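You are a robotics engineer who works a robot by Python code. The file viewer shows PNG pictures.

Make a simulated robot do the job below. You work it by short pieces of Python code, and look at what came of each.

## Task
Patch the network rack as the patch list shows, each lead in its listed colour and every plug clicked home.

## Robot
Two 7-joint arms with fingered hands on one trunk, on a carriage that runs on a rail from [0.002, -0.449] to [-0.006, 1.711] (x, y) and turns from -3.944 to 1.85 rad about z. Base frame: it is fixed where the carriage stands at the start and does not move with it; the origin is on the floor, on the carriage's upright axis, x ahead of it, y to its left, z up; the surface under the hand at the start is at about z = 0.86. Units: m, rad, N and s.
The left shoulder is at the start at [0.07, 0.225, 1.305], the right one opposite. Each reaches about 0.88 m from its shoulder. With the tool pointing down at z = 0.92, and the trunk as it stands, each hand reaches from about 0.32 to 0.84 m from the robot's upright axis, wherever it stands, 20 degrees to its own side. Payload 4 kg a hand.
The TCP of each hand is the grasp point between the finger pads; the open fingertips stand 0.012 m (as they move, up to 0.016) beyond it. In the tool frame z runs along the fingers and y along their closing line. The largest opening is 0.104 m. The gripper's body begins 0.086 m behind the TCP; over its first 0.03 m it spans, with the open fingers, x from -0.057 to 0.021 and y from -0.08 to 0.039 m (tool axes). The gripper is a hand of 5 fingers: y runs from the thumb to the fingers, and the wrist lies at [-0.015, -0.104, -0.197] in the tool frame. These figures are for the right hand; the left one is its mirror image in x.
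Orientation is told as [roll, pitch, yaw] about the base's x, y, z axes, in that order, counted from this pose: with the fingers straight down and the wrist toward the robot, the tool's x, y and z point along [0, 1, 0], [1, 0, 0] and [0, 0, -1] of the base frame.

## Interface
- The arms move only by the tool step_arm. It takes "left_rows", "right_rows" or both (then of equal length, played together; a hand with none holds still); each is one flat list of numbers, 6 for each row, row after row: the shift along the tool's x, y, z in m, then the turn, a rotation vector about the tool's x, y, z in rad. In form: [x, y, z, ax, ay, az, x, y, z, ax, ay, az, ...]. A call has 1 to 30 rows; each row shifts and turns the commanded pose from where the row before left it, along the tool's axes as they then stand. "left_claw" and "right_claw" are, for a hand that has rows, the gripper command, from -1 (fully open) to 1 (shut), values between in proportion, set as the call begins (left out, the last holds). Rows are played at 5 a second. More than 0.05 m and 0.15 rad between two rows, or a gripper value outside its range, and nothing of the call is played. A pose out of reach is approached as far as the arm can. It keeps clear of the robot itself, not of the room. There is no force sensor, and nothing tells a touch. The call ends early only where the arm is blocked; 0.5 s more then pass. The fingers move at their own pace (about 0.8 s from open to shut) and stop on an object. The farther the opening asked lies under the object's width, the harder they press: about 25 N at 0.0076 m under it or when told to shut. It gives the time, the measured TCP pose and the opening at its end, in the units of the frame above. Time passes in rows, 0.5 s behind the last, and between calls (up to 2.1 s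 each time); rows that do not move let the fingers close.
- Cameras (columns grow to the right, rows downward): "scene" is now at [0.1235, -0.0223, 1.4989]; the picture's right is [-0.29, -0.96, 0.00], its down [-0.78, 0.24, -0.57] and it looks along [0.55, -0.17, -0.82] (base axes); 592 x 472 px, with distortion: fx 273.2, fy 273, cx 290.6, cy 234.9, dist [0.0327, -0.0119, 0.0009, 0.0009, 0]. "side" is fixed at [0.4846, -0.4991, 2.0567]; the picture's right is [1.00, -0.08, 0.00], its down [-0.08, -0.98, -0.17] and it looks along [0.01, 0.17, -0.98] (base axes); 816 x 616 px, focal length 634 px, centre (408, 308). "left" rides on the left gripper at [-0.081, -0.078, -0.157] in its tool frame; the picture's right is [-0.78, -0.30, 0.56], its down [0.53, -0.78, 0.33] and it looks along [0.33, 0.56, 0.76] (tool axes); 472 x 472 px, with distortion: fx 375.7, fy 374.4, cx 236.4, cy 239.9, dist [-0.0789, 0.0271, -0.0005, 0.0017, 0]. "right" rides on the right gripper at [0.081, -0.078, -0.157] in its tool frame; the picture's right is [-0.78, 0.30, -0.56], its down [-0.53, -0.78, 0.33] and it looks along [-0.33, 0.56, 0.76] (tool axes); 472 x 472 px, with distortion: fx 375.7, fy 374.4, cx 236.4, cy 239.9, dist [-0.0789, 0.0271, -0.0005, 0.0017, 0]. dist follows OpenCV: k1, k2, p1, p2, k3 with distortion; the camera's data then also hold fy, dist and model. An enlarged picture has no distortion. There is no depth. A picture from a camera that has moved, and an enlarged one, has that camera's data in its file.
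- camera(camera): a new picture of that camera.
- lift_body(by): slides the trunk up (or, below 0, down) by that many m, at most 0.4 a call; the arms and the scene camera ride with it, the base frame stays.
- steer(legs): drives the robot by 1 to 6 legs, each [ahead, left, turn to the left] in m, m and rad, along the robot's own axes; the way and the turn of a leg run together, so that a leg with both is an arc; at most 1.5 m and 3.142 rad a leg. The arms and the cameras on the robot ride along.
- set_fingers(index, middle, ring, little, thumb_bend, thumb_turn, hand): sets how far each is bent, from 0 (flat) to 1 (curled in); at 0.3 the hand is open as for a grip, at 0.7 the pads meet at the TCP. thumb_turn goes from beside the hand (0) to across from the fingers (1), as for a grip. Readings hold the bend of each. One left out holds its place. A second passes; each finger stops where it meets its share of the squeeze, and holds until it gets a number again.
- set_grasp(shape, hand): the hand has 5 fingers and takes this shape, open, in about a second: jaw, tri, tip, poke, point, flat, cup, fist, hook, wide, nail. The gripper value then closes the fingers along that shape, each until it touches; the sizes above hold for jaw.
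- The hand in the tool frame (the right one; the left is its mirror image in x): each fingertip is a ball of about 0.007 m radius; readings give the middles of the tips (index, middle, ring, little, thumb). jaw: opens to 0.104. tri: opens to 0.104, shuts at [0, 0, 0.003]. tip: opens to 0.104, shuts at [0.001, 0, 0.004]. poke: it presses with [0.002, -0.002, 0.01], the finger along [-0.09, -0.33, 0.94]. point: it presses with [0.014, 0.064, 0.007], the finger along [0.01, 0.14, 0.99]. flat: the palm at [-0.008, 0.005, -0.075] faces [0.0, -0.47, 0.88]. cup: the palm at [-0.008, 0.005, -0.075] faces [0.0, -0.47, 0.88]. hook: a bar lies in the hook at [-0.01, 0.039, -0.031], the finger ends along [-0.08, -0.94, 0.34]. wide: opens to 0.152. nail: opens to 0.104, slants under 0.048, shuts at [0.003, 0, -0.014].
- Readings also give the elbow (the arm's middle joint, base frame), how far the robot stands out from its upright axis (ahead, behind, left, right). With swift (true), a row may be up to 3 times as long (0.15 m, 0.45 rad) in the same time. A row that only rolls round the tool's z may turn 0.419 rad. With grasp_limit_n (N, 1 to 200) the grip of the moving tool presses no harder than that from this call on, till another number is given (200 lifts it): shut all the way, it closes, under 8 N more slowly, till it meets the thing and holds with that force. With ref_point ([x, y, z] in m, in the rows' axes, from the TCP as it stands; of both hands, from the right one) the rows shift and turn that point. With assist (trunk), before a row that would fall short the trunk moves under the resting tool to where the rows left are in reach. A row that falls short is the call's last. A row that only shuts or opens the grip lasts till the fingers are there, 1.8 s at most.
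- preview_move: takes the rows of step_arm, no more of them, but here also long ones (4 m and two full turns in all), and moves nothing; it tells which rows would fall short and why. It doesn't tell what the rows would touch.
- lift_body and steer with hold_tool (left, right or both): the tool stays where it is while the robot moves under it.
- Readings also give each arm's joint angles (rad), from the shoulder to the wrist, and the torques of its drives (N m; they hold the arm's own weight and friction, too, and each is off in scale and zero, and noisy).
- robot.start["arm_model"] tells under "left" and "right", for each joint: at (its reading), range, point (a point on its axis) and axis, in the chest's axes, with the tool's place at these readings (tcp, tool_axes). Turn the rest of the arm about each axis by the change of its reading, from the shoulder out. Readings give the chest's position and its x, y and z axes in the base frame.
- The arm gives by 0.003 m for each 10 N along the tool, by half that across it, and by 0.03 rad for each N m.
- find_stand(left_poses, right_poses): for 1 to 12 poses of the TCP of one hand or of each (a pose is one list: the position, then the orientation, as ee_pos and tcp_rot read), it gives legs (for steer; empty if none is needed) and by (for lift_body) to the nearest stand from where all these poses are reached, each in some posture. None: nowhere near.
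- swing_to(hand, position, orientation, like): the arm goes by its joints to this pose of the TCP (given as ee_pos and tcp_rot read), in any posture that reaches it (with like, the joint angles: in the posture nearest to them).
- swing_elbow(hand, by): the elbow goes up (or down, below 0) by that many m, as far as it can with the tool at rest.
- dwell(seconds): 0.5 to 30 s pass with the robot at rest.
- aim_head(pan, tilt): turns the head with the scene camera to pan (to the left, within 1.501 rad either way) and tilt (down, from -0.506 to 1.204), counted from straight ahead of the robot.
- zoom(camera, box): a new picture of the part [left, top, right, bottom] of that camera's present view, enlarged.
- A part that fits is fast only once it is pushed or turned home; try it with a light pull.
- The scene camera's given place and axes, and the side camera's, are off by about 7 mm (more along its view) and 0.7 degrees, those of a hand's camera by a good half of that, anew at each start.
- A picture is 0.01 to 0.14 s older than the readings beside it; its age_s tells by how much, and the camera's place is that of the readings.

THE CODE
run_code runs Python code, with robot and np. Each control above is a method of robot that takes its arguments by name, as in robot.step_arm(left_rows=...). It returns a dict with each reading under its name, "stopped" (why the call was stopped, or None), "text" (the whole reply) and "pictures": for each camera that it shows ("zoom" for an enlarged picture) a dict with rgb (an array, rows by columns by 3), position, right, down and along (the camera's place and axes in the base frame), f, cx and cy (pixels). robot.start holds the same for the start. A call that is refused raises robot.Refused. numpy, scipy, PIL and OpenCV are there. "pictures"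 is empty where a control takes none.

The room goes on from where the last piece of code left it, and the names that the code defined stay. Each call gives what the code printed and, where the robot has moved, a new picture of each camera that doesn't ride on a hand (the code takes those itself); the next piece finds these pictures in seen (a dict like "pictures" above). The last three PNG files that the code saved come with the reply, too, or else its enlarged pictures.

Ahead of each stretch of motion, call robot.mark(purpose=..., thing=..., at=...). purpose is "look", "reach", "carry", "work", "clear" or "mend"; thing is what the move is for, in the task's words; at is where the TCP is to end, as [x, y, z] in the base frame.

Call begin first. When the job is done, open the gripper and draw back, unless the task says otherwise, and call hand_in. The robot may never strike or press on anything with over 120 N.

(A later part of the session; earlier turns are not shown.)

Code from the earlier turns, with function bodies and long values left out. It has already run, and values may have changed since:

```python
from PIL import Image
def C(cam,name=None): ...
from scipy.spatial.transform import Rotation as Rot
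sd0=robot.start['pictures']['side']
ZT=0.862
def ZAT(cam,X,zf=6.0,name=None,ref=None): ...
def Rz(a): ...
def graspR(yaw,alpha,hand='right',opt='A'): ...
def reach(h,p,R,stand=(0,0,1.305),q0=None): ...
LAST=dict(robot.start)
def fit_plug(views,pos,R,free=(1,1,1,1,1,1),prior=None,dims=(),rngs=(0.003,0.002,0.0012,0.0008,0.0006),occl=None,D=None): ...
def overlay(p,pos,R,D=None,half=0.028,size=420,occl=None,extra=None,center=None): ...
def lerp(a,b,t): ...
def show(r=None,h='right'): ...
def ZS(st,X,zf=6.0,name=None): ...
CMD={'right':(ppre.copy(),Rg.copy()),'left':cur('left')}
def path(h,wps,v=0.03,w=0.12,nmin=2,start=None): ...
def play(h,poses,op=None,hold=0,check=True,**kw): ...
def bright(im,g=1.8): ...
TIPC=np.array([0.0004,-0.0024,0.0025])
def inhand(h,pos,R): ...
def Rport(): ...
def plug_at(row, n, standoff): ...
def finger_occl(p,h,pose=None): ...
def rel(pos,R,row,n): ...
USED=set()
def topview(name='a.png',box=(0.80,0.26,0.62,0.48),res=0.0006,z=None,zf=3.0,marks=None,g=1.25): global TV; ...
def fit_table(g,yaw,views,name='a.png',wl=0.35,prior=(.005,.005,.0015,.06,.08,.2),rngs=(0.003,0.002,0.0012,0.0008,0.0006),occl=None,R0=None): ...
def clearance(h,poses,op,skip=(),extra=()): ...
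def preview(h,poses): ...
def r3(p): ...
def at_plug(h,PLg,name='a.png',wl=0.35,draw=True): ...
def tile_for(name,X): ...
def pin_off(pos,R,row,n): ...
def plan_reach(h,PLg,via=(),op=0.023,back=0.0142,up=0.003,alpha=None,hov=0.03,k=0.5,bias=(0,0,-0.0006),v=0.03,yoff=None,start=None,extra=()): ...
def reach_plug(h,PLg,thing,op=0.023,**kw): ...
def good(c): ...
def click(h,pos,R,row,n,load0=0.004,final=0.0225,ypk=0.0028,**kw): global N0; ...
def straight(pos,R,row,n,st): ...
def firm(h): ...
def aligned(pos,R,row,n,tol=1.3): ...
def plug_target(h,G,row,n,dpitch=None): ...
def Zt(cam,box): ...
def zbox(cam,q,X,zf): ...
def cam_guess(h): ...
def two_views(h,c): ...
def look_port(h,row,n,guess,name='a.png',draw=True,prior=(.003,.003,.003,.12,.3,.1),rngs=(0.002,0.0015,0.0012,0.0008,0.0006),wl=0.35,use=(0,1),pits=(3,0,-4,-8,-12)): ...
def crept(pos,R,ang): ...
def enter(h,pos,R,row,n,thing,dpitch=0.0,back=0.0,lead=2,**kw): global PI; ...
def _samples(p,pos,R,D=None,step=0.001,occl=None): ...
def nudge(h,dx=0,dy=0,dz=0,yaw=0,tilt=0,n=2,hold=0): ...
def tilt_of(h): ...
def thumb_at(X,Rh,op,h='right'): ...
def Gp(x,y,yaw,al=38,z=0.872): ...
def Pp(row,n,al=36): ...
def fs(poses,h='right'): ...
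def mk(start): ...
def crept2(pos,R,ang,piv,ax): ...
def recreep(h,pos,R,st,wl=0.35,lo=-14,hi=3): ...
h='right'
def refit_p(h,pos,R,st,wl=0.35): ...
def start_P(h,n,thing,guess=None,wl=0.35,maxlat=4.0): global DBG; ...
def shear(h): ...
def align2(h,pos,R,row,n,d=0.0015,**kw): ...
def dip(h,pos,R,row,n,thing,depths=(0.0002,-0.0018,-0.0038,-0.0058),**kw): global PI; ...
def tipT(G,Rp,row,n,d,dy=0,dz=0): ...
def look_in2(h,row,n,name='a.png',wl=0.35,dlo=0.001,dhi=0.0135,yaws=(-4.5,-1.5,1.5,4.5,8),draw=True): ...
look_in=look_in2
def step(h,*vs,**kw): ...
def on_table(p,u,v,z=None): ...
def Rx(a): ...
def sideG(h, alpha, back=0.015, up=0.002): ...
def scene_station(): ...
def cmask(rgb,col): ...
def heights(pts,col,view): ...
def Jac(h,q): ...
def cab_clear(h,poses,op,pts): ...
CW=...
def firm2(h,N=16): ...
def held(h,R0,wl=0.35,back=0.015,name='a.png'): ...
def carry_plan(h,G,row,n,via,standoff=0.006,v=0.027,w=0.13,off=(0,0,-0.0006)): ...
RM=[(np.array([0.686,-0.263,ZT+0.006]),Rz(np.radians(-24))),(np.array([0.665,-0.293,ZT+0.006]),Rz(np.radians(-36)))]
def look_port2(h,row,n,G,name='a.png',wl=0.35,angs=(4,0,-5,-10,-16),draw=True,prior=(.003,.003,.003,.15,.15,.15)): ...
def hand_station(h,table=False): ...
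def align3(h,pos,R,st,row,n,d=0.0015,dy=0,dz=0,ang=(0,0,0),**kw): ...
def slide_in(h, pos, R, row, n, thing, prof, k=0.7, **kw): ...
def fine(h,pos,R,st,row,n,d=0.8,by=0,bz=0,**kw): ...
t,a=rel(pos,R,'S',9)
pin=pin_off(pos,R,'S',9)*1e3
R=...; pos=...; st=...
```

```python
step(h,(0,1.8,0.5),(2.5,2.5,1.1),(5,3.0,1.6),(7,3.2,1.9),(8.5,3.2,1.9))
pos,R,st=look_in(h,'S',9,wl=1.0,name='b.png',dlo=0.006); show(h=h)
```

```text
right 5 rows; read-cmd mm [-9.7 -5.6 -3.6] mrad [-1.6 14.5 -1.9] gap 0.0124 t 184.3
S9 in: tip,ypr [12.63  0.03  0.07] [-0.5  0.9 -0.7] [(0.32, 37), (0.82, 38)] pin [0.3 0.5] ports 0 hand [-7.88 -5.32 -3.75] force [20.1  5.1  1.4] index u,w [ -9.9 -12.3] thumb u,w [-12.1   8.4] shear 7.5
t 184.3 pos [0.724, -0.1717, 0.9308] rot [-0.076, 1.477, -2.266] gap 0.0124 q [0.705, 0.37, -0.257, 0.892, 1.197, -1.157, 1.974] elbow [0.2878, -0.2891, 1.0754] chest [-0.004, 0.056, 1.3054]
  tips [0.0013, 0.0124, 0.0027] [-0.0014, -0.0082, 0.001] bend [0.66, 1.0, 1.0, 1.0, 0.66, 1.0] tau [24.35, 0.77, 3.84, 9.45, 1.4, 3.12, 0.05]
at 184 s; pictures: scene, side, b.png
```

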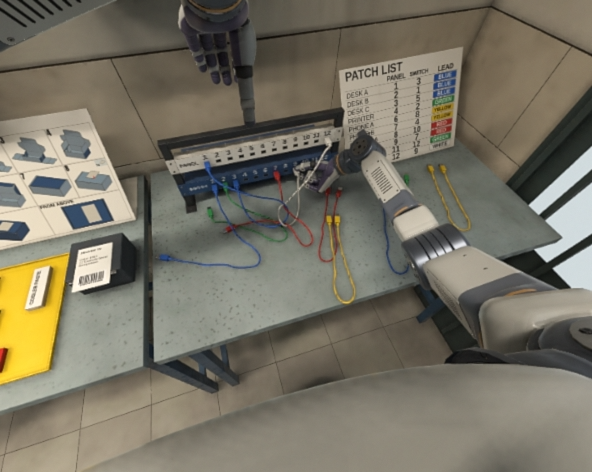

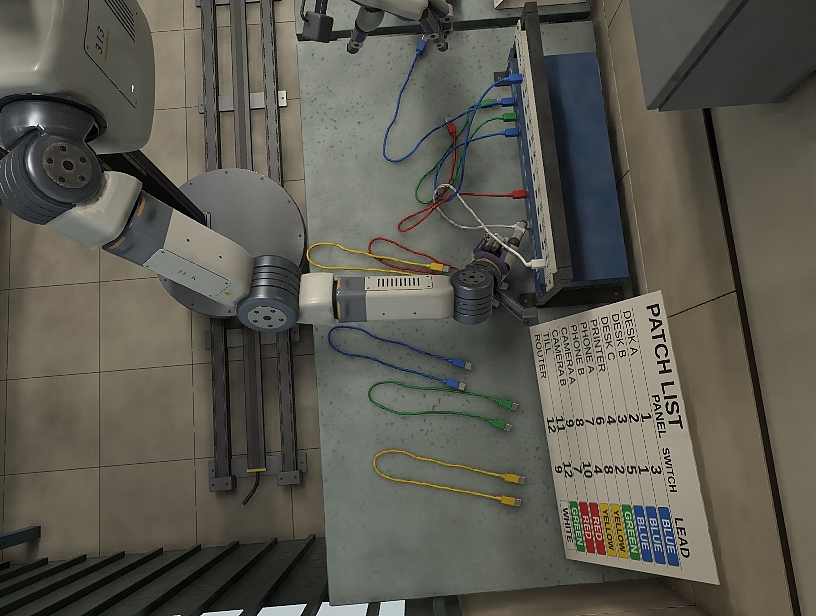

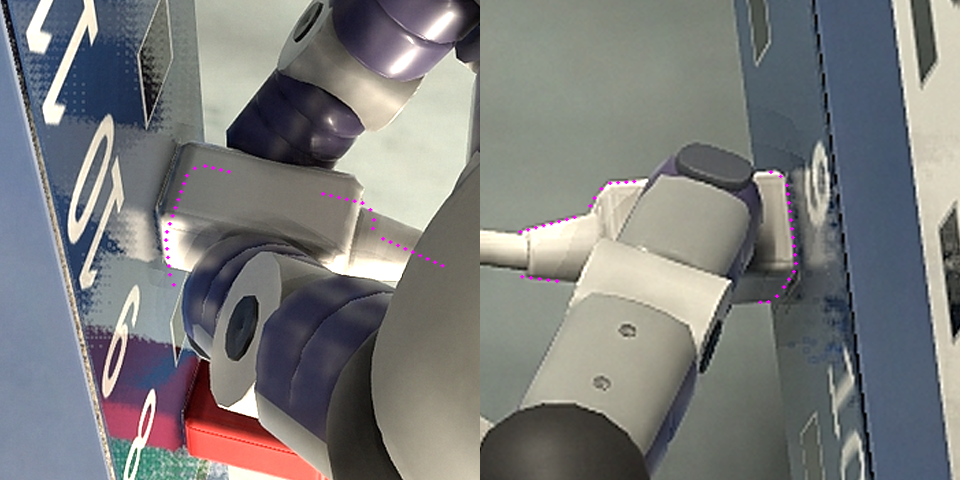

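```python
USED.add(('S',9)); N0=(CMD[h][0]+[-0.0098,-0.0045,-0.0035],CMD[h][1])
def pinch_pose(c,Q,h='right'): return (np.array(c,float)-Q@(TIPC*np.array([1 if h=='right' else -1,1,1])),Q)
L=(N0[0]-N0[1][:,2]*0.03+[-0.004,0,0],N0[1])
H=pinch_pose((0.605,-0.262,0.935),graspR(np.radians(-15),np.radians(38)))
ps2=path(h,[pinch_pose((0.648,-0.25,0.92),lerp(L,H,0.12)[1]),pinch_pose((0.612,-0.268,0.925),lerp(L,H,0.55)[1]),H],start=L,v=0.03,w=0.13)
print(len(ps2),clearance(h,ps2,0.02,extra=RM)); print(cab_clear(h,ps2,0.02,CW))
robot.mark(purpose='clear',thing='white lead',at=r3(L[0]))
play(h,[lerp(CMD[h],N0,0.6),(N0[0]+[-0.001,0,0],N0[1])],check=False)
play(h,[N0,lerp(N0,L,0.12),lerp(N0,L,0.5),L],op=0.02,check=False)
robot.mark(purpose='reach',thing='red lead',at=r3(H[0]))
play(h,ps2,op=0.023); show(h=h)
ss=scene_station(); print(len(ss['ports']),ss.get('rms'))
topview('c.png',box=(0.78,0.14,0.50,0.38),res=0.00048)
sv=ZS(ss,np.array([0.66,-0.13,0.92]),3.6); Image.fromarray(bright(sv['rgb'],1.2)).resize((1184,944),Image.BICUBIC).save('b.png')
```

```text
17 {}
[(-2, 7, 11), (12, 7, 15), (24, 6, 25), (38, 6, 28), (47, 6, 29), (54, 6, 28), (61, 6, 28), (66, 6, 27), (69, 6, 26), (70, 6, 26), (71, 6, 25), (71, 6, 25), (70, 7, 6), (68, 7, 5), (66, 7, 6), (64, 7, 6), (63, 7, 6)]
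right 2 rows; read-cmd mm [-1.1 -2.  -0. ] mrad [ 0.8  2.8 -6.5] gap 0.0112 t 185.1
right 4 rows; read-cmd mm [-1.2 -0.6 -0.6] mrad [ 1.2  3.4 -8.5] gap 0.02 t 186.5
right 17 rows; read-cmd mm [-2.7 -2.2 -2. ] mrad [ 5.6 -2.3 -8.4] gap 0.0245 t 190.3
t 190.3 pos [0.5999, -0.266, 0.9347] rot [0.664, 0.006, -1.841] gap 0.0245 q [0.621, 0.541, -0.862, 1.606, -0.082, -1.862, 2.623] elbow [0.2501, -0.3334, 1.0675] chest [-0.0001, 0.0564, 1.3056]
  tips [0.0006, 0.0196, 0.0039] [-0.0002, -0.0198, 0.0038] bend [0.6, 0.93, 0.95, 0.96, 0.61, 1.0] tau [14.02, 2.4, 4.38, 4.14, -1.06, -0.16, -0.14]
14 0.12328961572303619
at 190 s; pictures: scene, side, c.png, b.png
```

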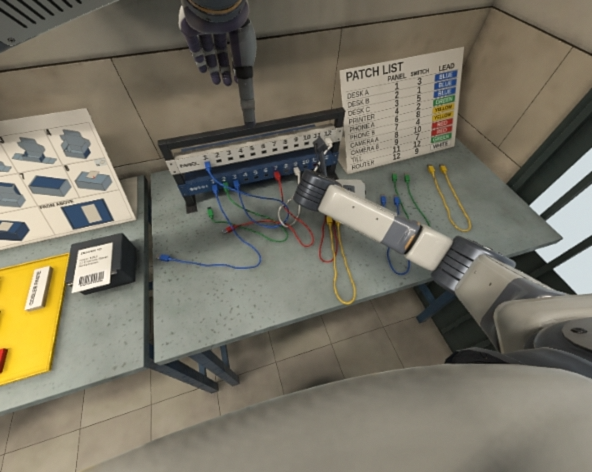

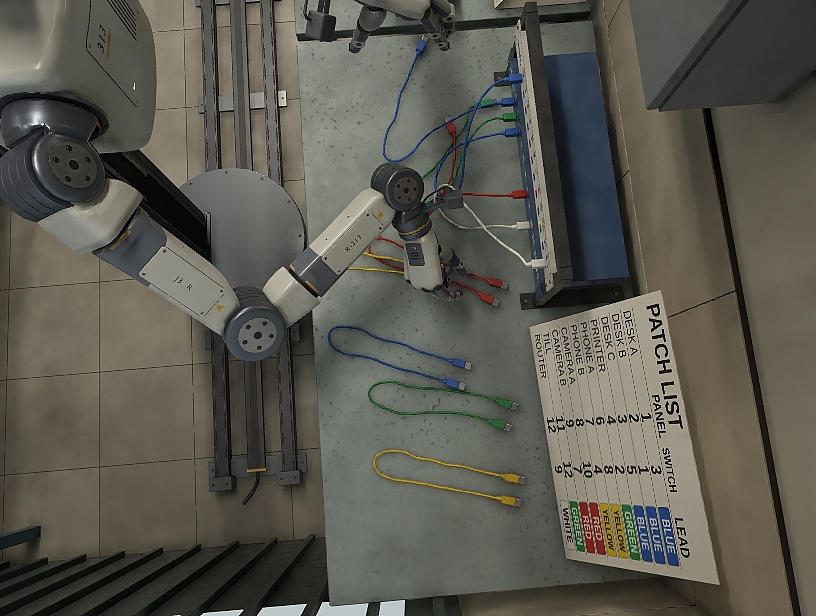

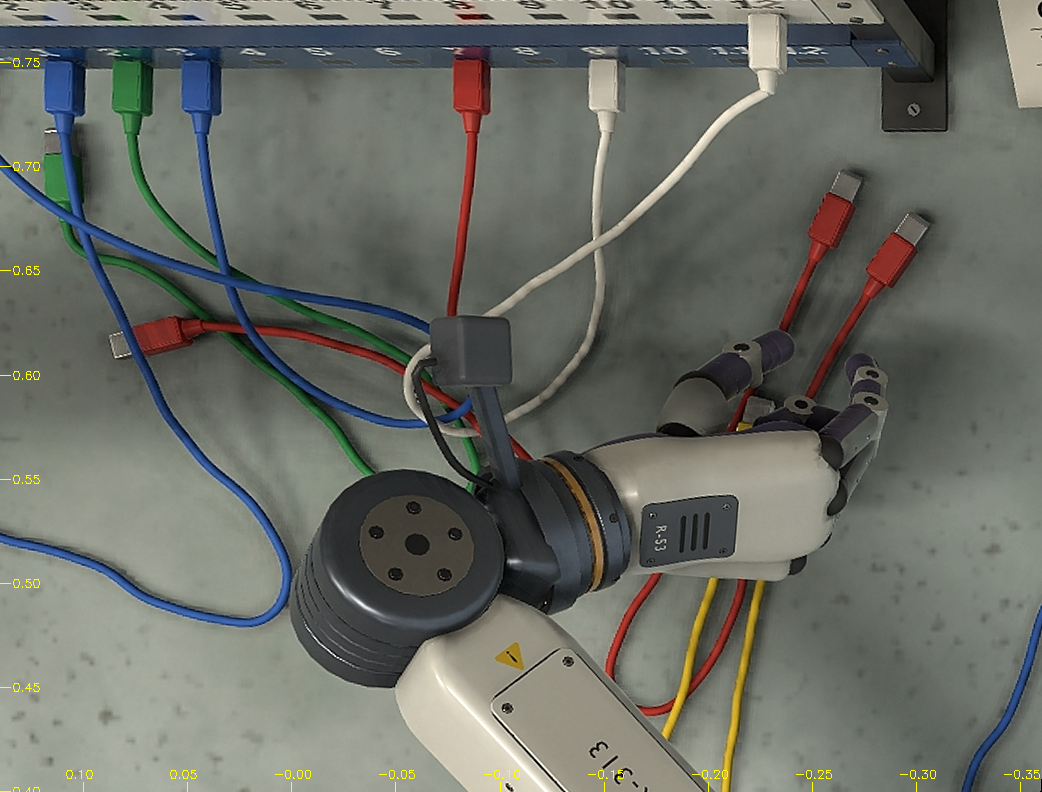

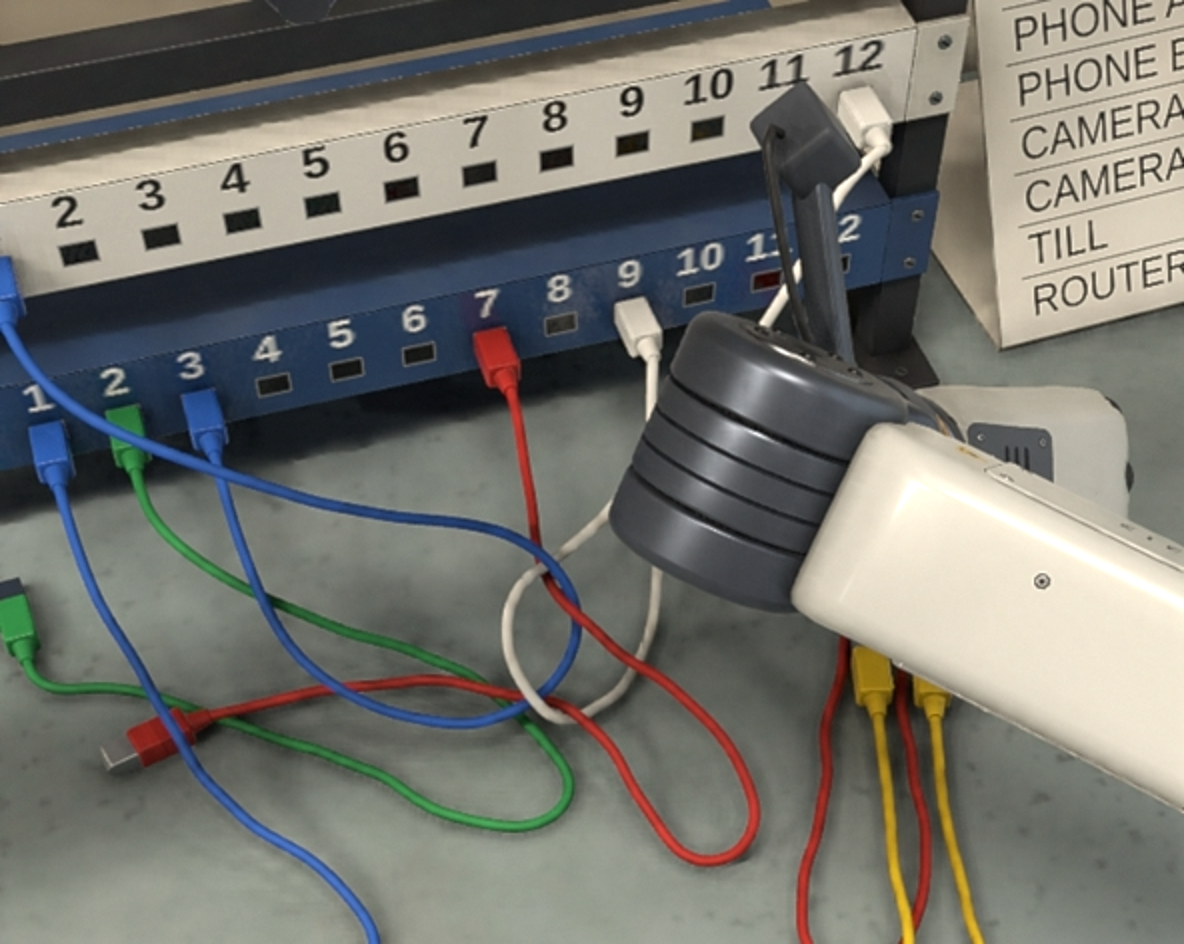

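```python
def flush(row,n,wl=0.35,sts=()):
    c=plug_at(row,n,-0.0129)[0]+[-0.008,0,0]; vw=[ZAT('side',c,6,ref=sd0)]+[ZS(s_,c,6 if s_['cam']=='scene' else 3) for s_ in sts]
    for p in vw: p['wl']=wl
    pos,R,D,info,sd=fit_plug(vw,*plug_at(row,n,-0.012),prior=(.003,.0003,.0003,.02,.02,.02),rngs=(0.002,0.0012,0.0008,0.0006))
    print(row,n,*rel(pos,R,row,n),info); return overlay(vw[0],pos,R,size=300,half=0.024)
ims=[flush('S',9,1.0),flush('P',12,1.0),flush('S',7)]
Image.fromarray(np.hstack(ims)).save('b.png')
hs=hand_station(h); print(len(hs['ports']),hs['rms'])
def meas(g,yaw,sts=(),name='a.png',wl=0.35,R0=None):
    g=np.array([g[0],g[1],ZT+0.006]); R0=Rz(np.radians(yaw)) if R0 is None else R0
    vw=[ZAT('side',g,6,ref=sd0)]+[ZS(s_,g,6 if s_['cam']=='scene' else 3.5) for s_ in sts]
    oc=[finger_occl(p,'right') for p in vw]
    return fit_table(g,0,vw,wl=wl,R0=R0,name=name,occl=oc)
RL_=meas((0.686,-0.263),-24,[hs],name='a.png'); RR_=meas((0.665,-0.293),-36,[],name='c.png')
AL=np.radians(38)
for yo in (-4,2):
    ps=plan_reach(h,RL_,via=[((0.645,-0.258,0.905),0.6)],alpha=AL,back=0.016,yoff=np.radians(yo),hov=0.02,k=0.6,op=0.022,extra=[RR_]); preview(h,ps); print(cab_clear(h,ps,0.022,CW))
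    print(np.round(reach(h,*ps[-1],stand=(0.056,-0.01,1.305),q0=np.array(LAST['right_joint angles']))[0],2))
```

```text
S 9 [12.85  0.21  0.13] [-0.2 -0.3 -0.5] [(0.9, 79)]
P 12 [13.21  0.22  0.05] [-0.   0.1 -1.1] [(0.99, 80)]
S 7 [13.01  0.12  0.04] [-0.2 -0.1  2.1] [(0.9, 80)]
0 None
plug [ 0.6861 -0.2631  0.8665] h 5.5 ypr [-25.5  -1.9   1.3] [(0.97, 113), (0.55, 107)]
plug [ 0.6658 -0.294   0.867 ] h 5.9 ypr [-36.   -4.2   2. ] [(0.96, 109)]
clearance {'plug0': (-0.9, 3, 1), 'table': (0.4, 3, 6)}
5 rows: every row is in reach
[(52, 7, 16), (33, 9, 6), (11, 10, -5), (0, 10, 10), (-4, 21, -36)]
[ 0.64 -0.11 -0.05  0.89 -0.95 -1.49  2.46]
clearance {'plug0': (-1.1, 3, 1), 'table': (0.4, 3, 6)}
5 rows: every row is in reach
[(53, 7, 14), (37, 9, 4), (18, 10, -5), (6, 10, 12), (3, 21, -36)]
[ 0.58 -0.09 -0.07  1.   -0.92 -1.44  2.36]
at 190 s; pictures: scene, side, b.png, a.png, c.png
```

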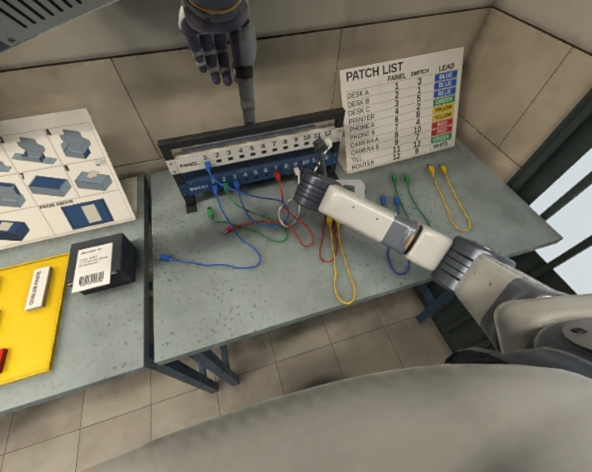

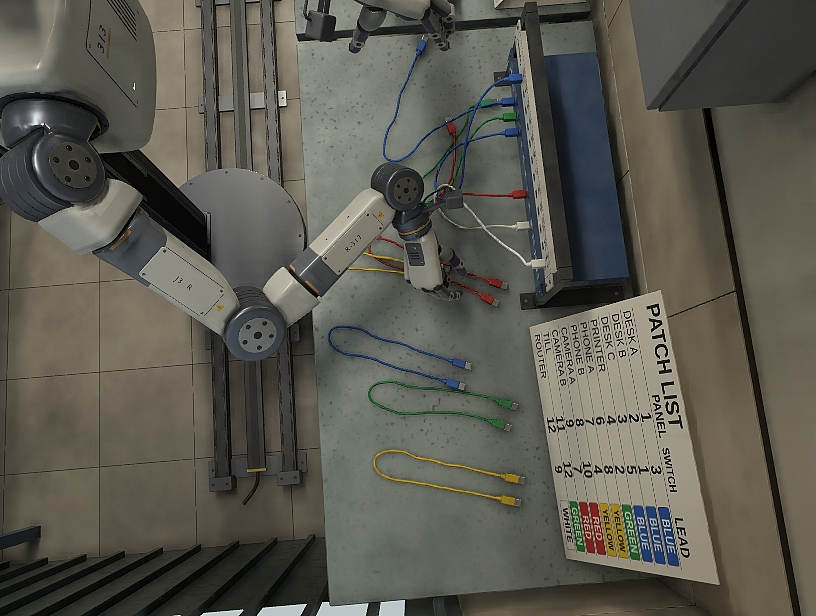

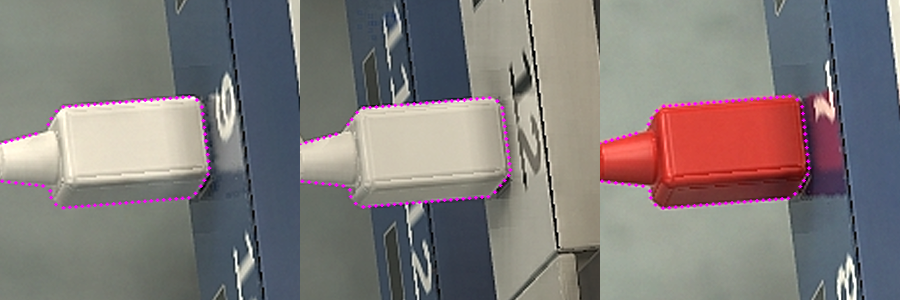

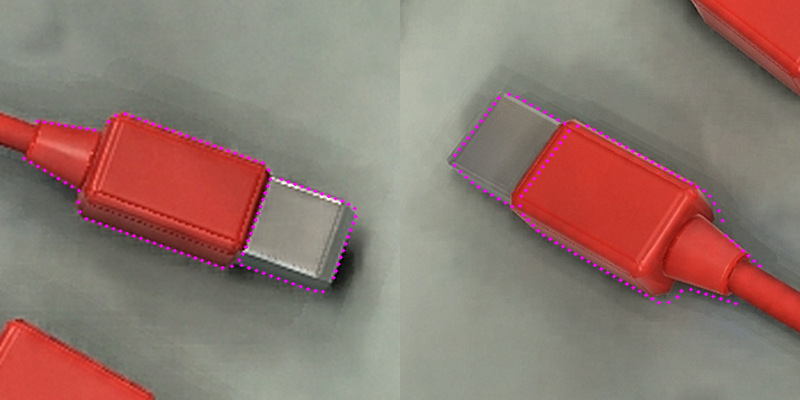

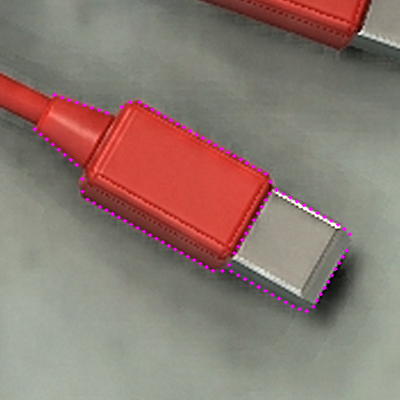

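```python
RL_=(np.array([0.6861,-0.2629,ZT+0.006]),Rz(np.radians(-24.8)))
reach_plug(h,RL_,'red lead',via=[((0.645,-0.256,0.905),0.6)],alpha=AL,back=0.016,yoff=np.radians(-1),hov=0.02,k=0.5,op=0.0205,extra=[RR_],bias=(0.0016,0.0012,0.0),v=0.024)
pos,R,st=at_plug(h,RL_,name='a.png'); c=st['c']
if -0.0185<c[0]<-0.0135 and abs(c[1])<0.0035 and 0.0012<c[2]<0.0042:
    firm2(h,16); pos,R,G=held(h,RL_[1],name='b.png',back=0.016)
```

```text
clearance {'plug0': (-0.5, 4, 1), 'table': (1.0, 4, 6)}
right 6 rows; read-cmd mm [-1.9 -2.8  0.2] mrad [ 2.4 -2.  -6.9] gap 0.0186 t 192.0
t 192.0 pos [0.6686, -0.2591, 0.872] rot [0.664, 0.003, -2.028] gap 0.0186 q [0.777, 0.253, -0.876, 0.967, -0.136, -1.677, 2.756] elbow [0.3089, -0.2471, 1.0731] chest [-0.0006, 0.0566, 1.3053]
  tips [0.0011, 0.0172, 0.0046] [0.0, -0.0178, 0.0027] bend [0.61, 0.93, 0.95, 0.96, 0.62, 1.0] tau [15.37, 1.23, 2.39, 4.7, -0.74, -0.17, -0.17]
ports 2 0.19 | pinch centre in plug frame mm [-16.1   0.6   3.6] yaw diff -0.1 moved [-0.4 -0.1 -0.3] [(0.66, 110)] hand [-1.87 -0.69  0.37] [ 5.5 -3.9 -4.1]
right 1 rows; read-cmd mm [-3.7 -2.7  0.4] mrad [ 5.1 -3.3 -3.9] gap 0.0072 t 192.8
t 193.3 pos [0.6671, -0.2589, 0.872] rot [0.664, 0.006, -2.025] gap 0.0081 q [0.777, 0.253, -0.876, 0.969, -0.136, -1.679, 2.756] elbow [0.3098, -0.2403, 1.0777] chest [-0.001, 0.0567, 1.3053]
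  tips [0.0016, 0.0109, 0.0041] [0.0001, -0.0119, 0.0027] bend [0.66, 0.96, 0.98, 0.99, 0.66, 1.0] tau [15.6, 1.04, 2.28, 5.0, -0.69, -0.2, -0.2]
sep 22.8 shear 3.8
held [ 0.6849 -0.2635  0.8674] [-19.7  -0.2   0.4] [(0.63, 82), (0.9, 82)] pinch [-15.9   2.9   2.8] hand [-2.3  -0.42  0.09] ports 2
at 193 s; pictures: scene, side, a.png, b.png
```

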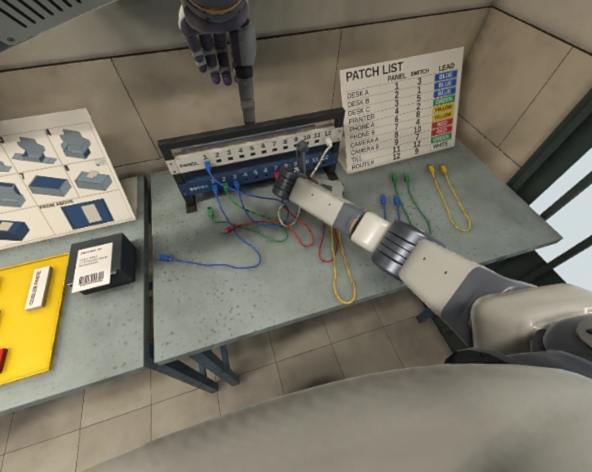

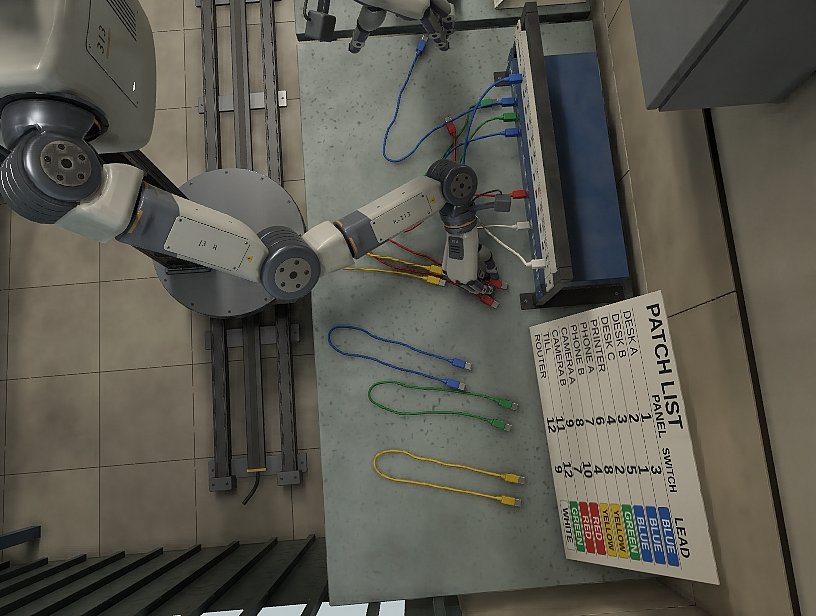

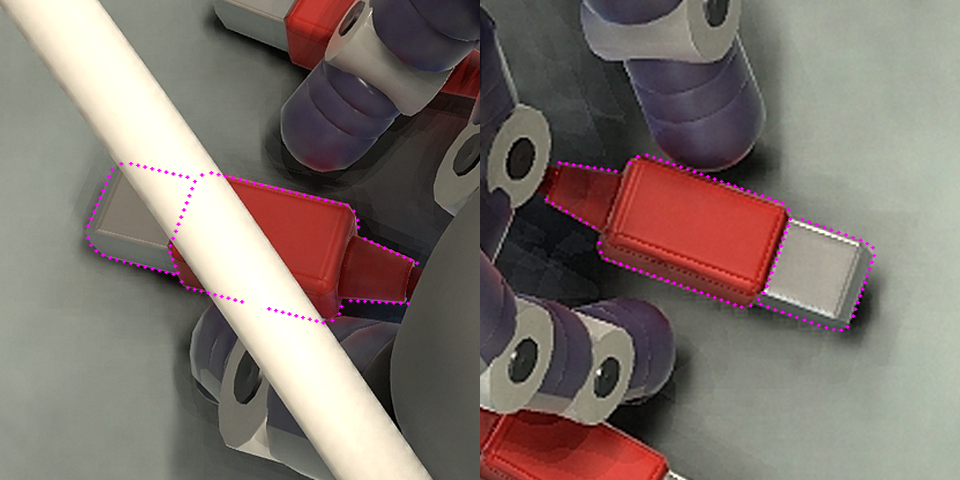

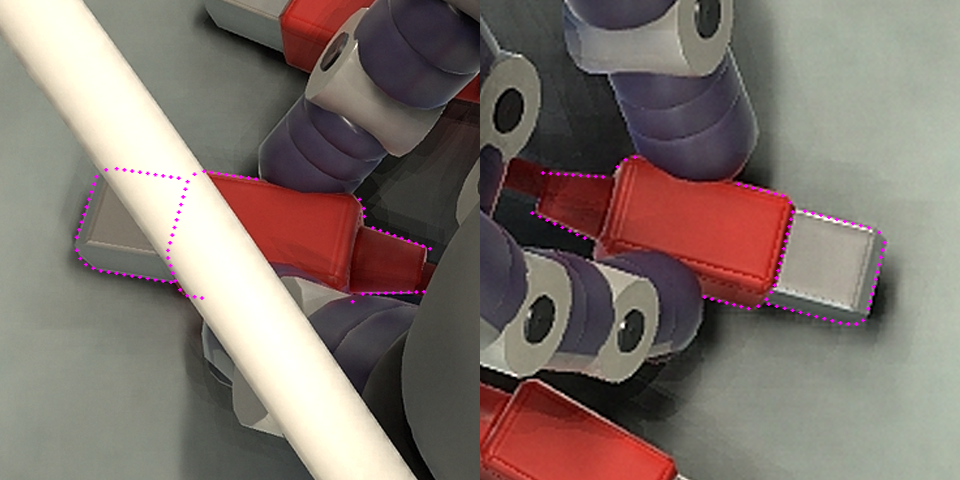

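```python
ps=carry_plan(h,G,'S',10,[((0.676,-0.25,0.887),0.15),((0.693,-0.229,0.913),0.7),((0.699,-0.21,0.931),0.97)],off=(0.0015,0.0003,-0.0006),v=0.022)
print(len(ps),clearance(h,ps[1:],0.008,extra=[RR_])); print(cab_clear(h,ps,0.008,CW))
robot.mark(purpose='carry',thing='red lead',at=r3(ps[-1][0])); play(h,ps); show(h=h); FREE=dict(LAST)
pos,R,st=look_port2(h,'S',10,G,angs=(3,-2,-7))
b=C('right'); Image.fromarray(bright(b['rgb'],1.25)).resize((944,944),Image.BICUBIC).save('b.png')
```

```text
6 {'S9': (4.2, 4, 6), 'S9b': (4.9, 4, 6)}
[(1, 10, 13), (-8, 10, -1), (-7, 10, -14), (-4, 9, -3), (-5, 12, 3), (-9, 12, 1)]
right 6 rows; read-cmd mm [-0.5 -1.6 -1. ] mrad [  3.6   1.2 -12.1] gap 0.0097 t 195.1
t 195.1 pos [0.7022, -0.2003, 0.9329] rot [0.66, 0.003, -1.691] gap 0.0097 q [0.822, 0.309, -0.934, 1.194, -0.093, -1.632, 2.52] elbow [0.3167, -0.2609, 1.0926] chest [0.0001, 0.0557, 1.305]
  tips [0.0011, 0.0112, 0.0039] [0.001, -0.013, 0.0035] bend [0.66, 1.0, 1.0, 1.0, 0.66, 1.0] tau [16.78, 0.34, 3.81, 5.36, -1.18, 0.06, -0.06]
S10: ports 8 rms 0.69 | tip mm, ypr deg [-6.12 -3.92 -0.13] [-7.3 -1.1  1.7] [(0.77, 81), (0.85, 82)] hand [-1.26 -1.14 -0.16] pinch [-16.    2.4   2.7] shear 0.2
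at 195 s; pictures: scene, side, a.png, b.png
```

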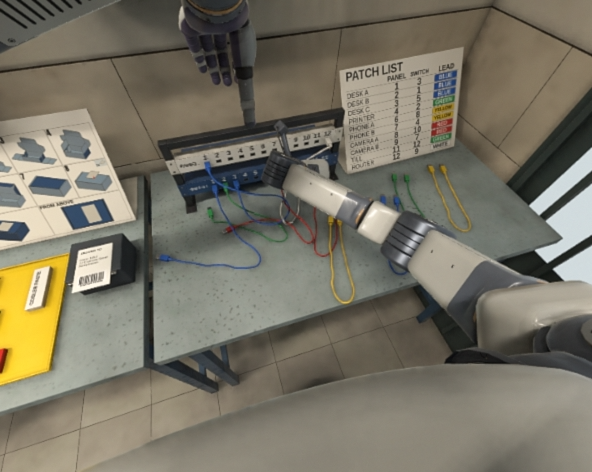

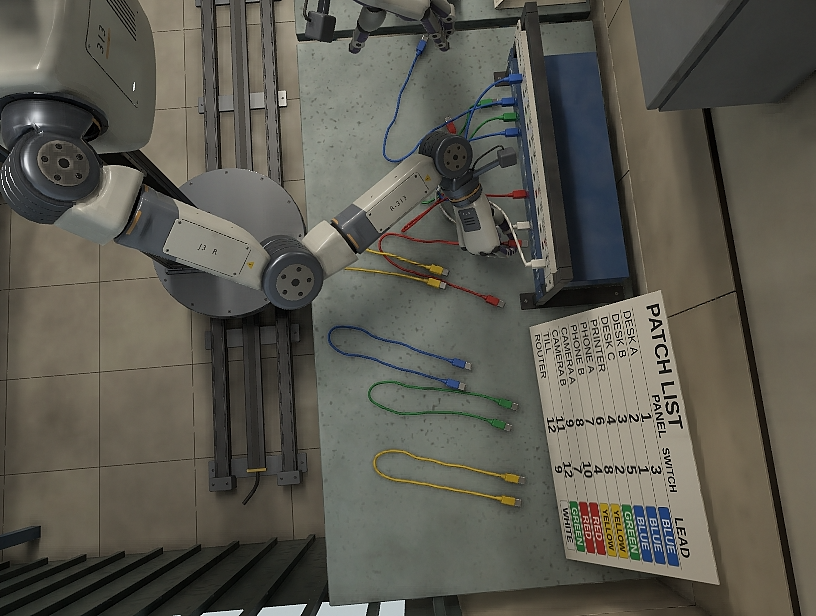

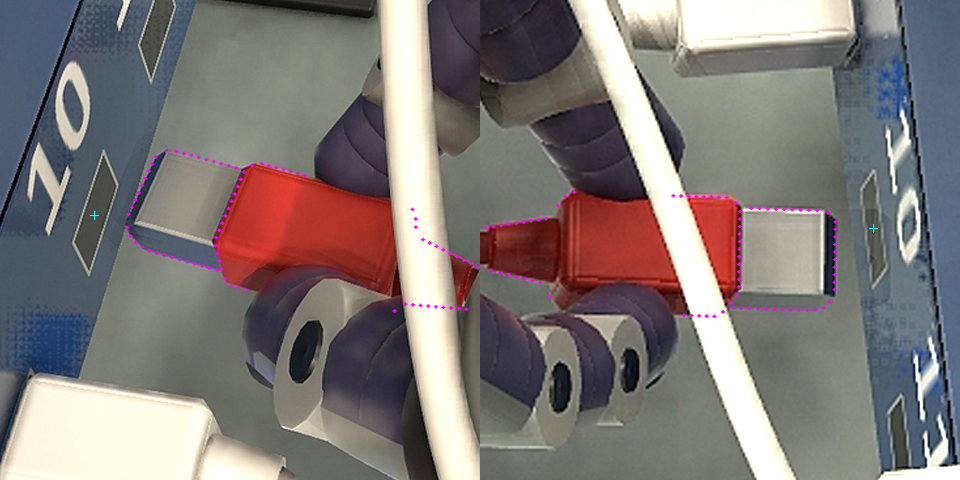

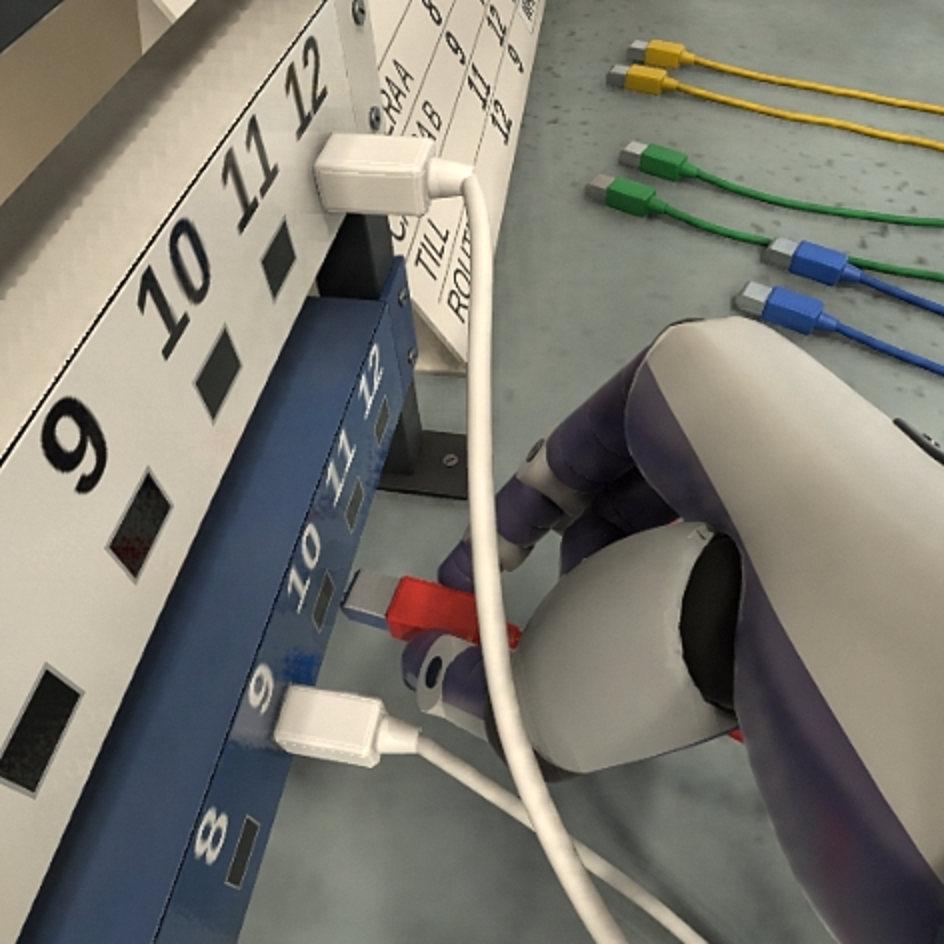

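```python
def slope_y(h):
    J=Jac(h,LAST[h+'_joint angles']); Cm=0.9*J[:3]@J[:3].T; s=1 if h=='right' else -1
    return 0.9*(Cm[1,0]+s*0.2*(Cm[1,1]+0.3))/(Cm[0,0]+0.37)
def lined(pos,R,st,row,n):
    t,a=rel(pos,R,row,n); return st['q']>0.55 and abs(t[1])<0.9 and abs(t[2])<1.1 and abs(a[0])<3 and abs(a[1])<4.5 and abs(a[2])<4
def line_up(h,pos,R,st,row,n,wl=0.35,**kw):
    pos,R,st=align3(h,pos,R,st,row,n,wl=wl,name='a.png',**kw)
    if not lined(pos,R,st,row,n) and st['q']>0.55:
        t,a=rel(pos,R,row,n)
        if np.abs(a).max()<3: pos,R,st=fine(h,pos,R,st,row,n,wl=wl,name='a.png')
    return pos,R,st
def push_home(h,pos,R,st,row,n,thing,wl=0.35,sy=None,sz=-0.12,N=22):
    # from lined up at the mouth; OV = commanded depth
    global N0,CD
    sy=slope_y(h) if sy is None else sy; print('lean slopes',round(sy,2),sz)
    prof=[(d,sy*o,sz*o) for d,o in((0.5,0),(2.5,0.5),(4.7,1.6),(7,2.7),(9.3,3.4))]
    t,a=rel(pos,R,row,n); a0=CMD[h]; Z0=a0[0]+Rport()@(-t*1e-3)
    pos,R,st=slide_in(h,pos,R,row,n,thing,prof,wl=wl,name='b.png',dhi=0.010); CD=9.3
    N0=(Z0+Rport()@[0.0135,0,0],a0[1])
    return finish(h,pos,R,st,row,n,wl,sy,sz,N)
def finish(h,pos,R,st,row,n,wl=0.35,sy=0.3,sz=-0.12,N=22,lim=3.0):
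    global CD
    t,a=rel(pos,R,row,n); pin=pin_off(pos,R,row,n)*1e3
    if not(st['q']>0.55 and 0.0042<st['depth']<0.0125 and abs(a[0])<lim and abs(a[1])<3.5): print('HOLD'); return pos,R,st
    ov0=CD-t[0]; cy,cz=np.clip(-1.4*pin[1:],-2.5,2.5); tot=22.7-CD; m=int(np.ceil(tot/2.6)); vs=[]
    if max(abs(cy),abs(cz))>1.0: vs.append((0.2,cy,cz))
    for i in range(m):
        adv=tot*(i+1)/m; cd=CD+adv; ov=min(max(ov0+0.35*adv,cd-8.3),9.8); vs.append((adv,cy+sy*(ov-ov0),cz+sz*(ov-ov0)))
    step(h,*vs,grasp_limit_n=N); CD=22.7
    return look_in(h,row,n,wl=wl,name='c.png',dlo=0.005)
pos,R,st=line_up(h,pos,R,st,'S',10)
if lined(pos,R,st,'S',10): pos,R,st=push_home(h,pos,R,st,'S',10,'red lead')
show(h=h)
```

```text
right 3 rows; read-cmd mm [-1.9 -1.9  0.5] mrad [ 2.2 -1.4 -6.2] gap 0.0098 t 196.4
S10: ports 6 rms 0.55 | tip mm, ypr deg [-1.43  1.48  1.6 ] [ 0.7 -1.9  3.8] [(0.62, 82), (0.68, 80)] hand [-1.13 -0.21  0.53] pinch [-16.    2.5   2.5] shear 0.2
t 196.4 pos [0.7051, -0.2003, 0.935] rot [0.643, -0.027, -1.557] gap 0.0098 q [0.815, 0.358, -0.953, 1.246, -0.079, -1.559, 2.423] elbow [0.3124, -0.2746, 1.0928] chest [-0.0002, 0.0555, 1.305]
  tips [0.0011, 0.0112, 0.0039] [0.001, -0.013, 0.0035] bend [0.67, 1.0, 1.0, 1.0, 0.66, 1.0] tau [17.3, 1.15, 4.23, 4.74, -1.22, 0.04, -0.06]
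at 196 s; pictures: scene, side, a.png
```

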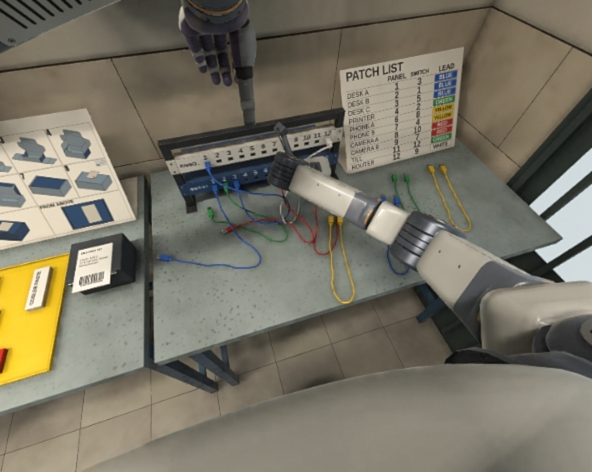

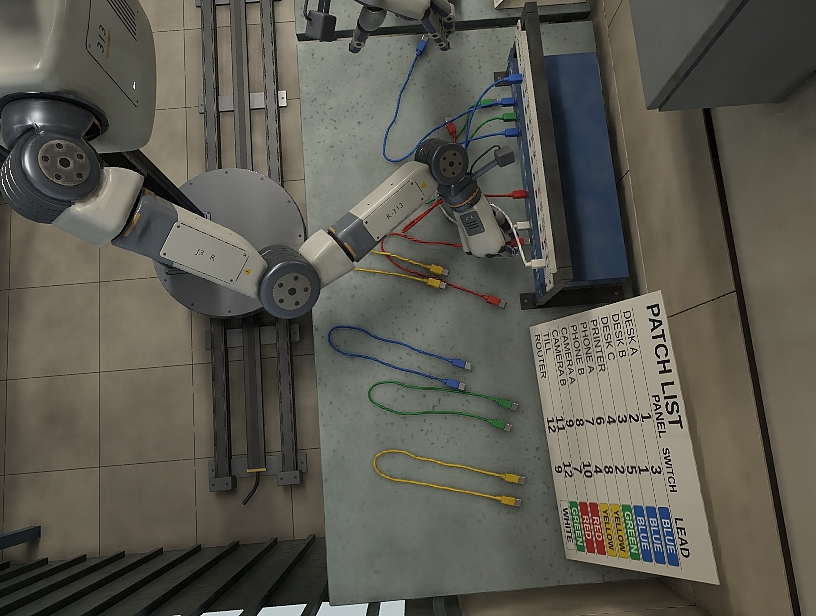

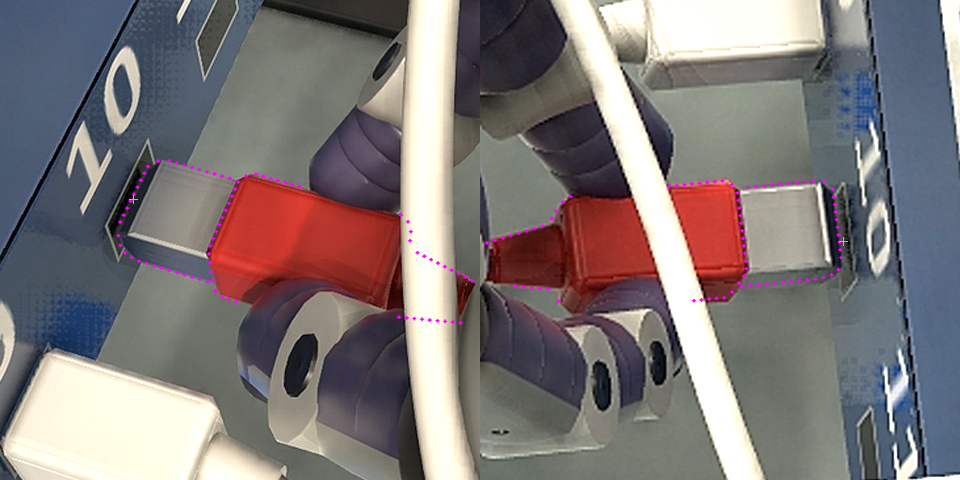

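```python
pos,R,st=fine(h,pos,R,st,'S',10,name='a.png',d=1.0,by=0.2,bz=0.2)
if lined(pos,R,st,'S',10): pos,R,st=push_home(h,pos,R,st,'S',10,'red lead')
show(h=h)
```

```text
right 2 rows; read-cmd mm [-0.9 -2.6 -0.5] mrad [ 2.2 -1.4 -8.2] gap 0.0098 t 197.1
S10: ports 6 rms 0.29 | tip mm, ypr deg [-1.58 -1.63 -0.89] [ 0.1 -0.6 -0.5] [(0.78, 81), (0.85, 78)] hand [-1.55 -1.83  0.02] pinch [-15.9   2.2   2.6] shear 0.2
t 197.1 pos [0.7065, -0.2023, 0.9326] rot [0.643, -0.027, -1.559] gap 0.0098 q [0.812, 0.36, -0.951, 1.243, -0.079, -1.552, 2.423] elbow [0.3109, -0.276, 1.0938] chest [-0.0001, 0.0555, 1.305]
  tips [0.0011, 0.0112, 0.0039] [0.001, -0.013, 0.0035] bend [0.67, 1.0, 1.0, 1.0, 0.66, 1.0] tau [17.39, 1.62, 4.66, 5.17, -1.18, 0.15, -0.08]
at 197 s; pictures: scene, side, a.png
```

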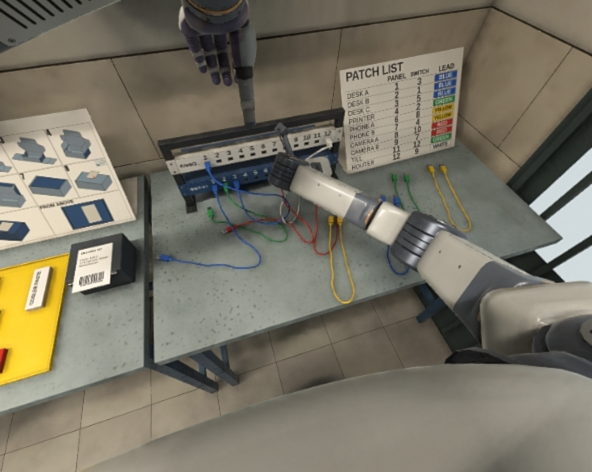

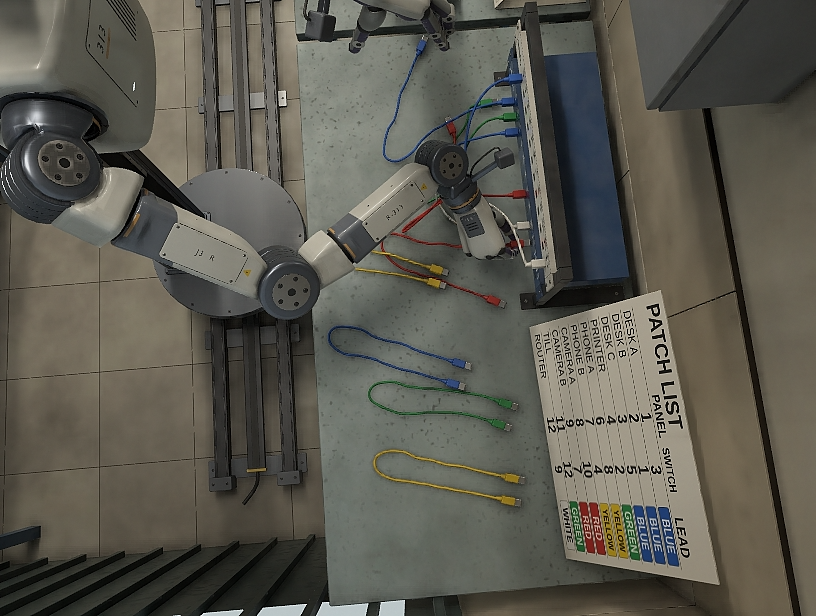

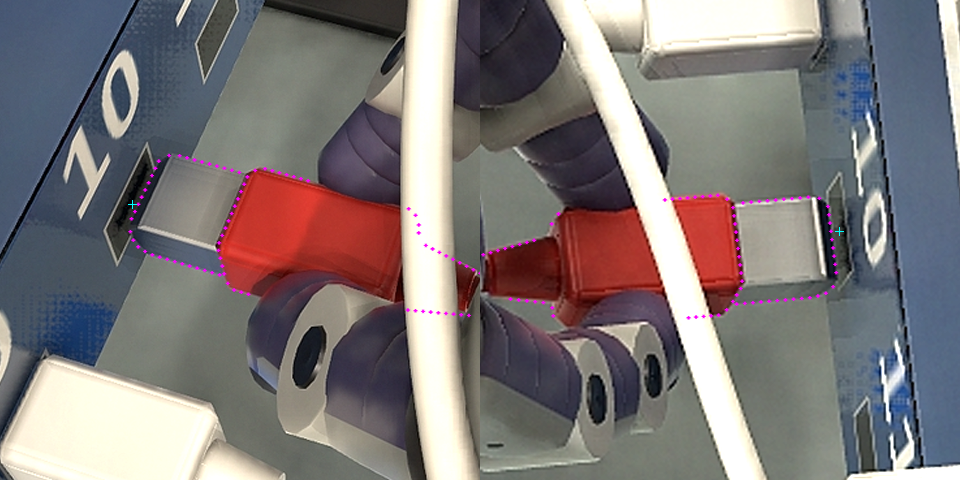

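```python
def slide_in(h,pos,R,row,n,thing,prof,k=0.5,**kw):
    t,a=rel(pos,R,row,n); robot.mark(purpose='work',thing=thing,at=r3(CMD[h][0]+[0.0129-t[0]*1e-3,0,0]))
    pre=[(max(0,-t[0]-1.2),-k*t[1],-k*t[2])] if max(abs(t[1]),abs(t[2]))>0.7 else []
    step(h,*pre,*[(d-t[0],dy-k*t[1],dz-k*t[2]) for d,dy,dz in prof])
    return look_in(h,row,n,**kw)
def lined(pos,R,st,row,n):
    t,a=rel(pos,R,row,n); return st['q']>0.55 and abs(t[1])<1.75 and abs(t[2])<1.9 and abs(a[0])<3 and abs(a[1])<4.5 and abs(a[2])<4
def line_up(h,pos,R,st,row,n,wl=0.35,**kw): return align3(h,pos,R,st,row,n,wl=wl,name='a.png',**kw)
pos,R,st=push_home(h,pos,R,st,'S',10,'red lead'); show(h=h)
```

```text
lean slopes 0.35 -0.12
right 6 rows; read-cmd mm [-4.3 -6.9  0.5] mrad [  2.1   1.6 -10.3] gap 0.0084 t 198.7
S10 in: tip,ypr [6.83 0.35 0.17] [ 5.8 -0.1  0.5] [(0.7, 54), (0.88, 49)] pin [-2.4  0.1] ports 6 hand [-4.44 -3.23  1.05] force [7.3 1.5 0.1] index u,w [-13.4   3. ] thumb u,w [-14.8   2.5] shear 6.7
HOLD
t 198.7 pos [0.714, -0.2046, 0.9337] rot [0.64, -0.027, -1.561] gap 0.0084 q [0.833, 0.335, -0.948, 1.19, -0.079, -1.534, 2.414] elbow [0.3161, -0.2675, 1.0937] chest [-0.0023, 0.0558, 1.3058]
  tips [0.0037, 0.0104, 0.0047] [0.0012, -0.0108, 0.0024] bend [0.66, 1.0, 1.0, 1.0, 0.66, 1.0] tau [19.58, -0.98, 4.57, 6.07, -1.53, 1.34, 0.04]
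at 199 s; pictures: scene, side, b.png
```

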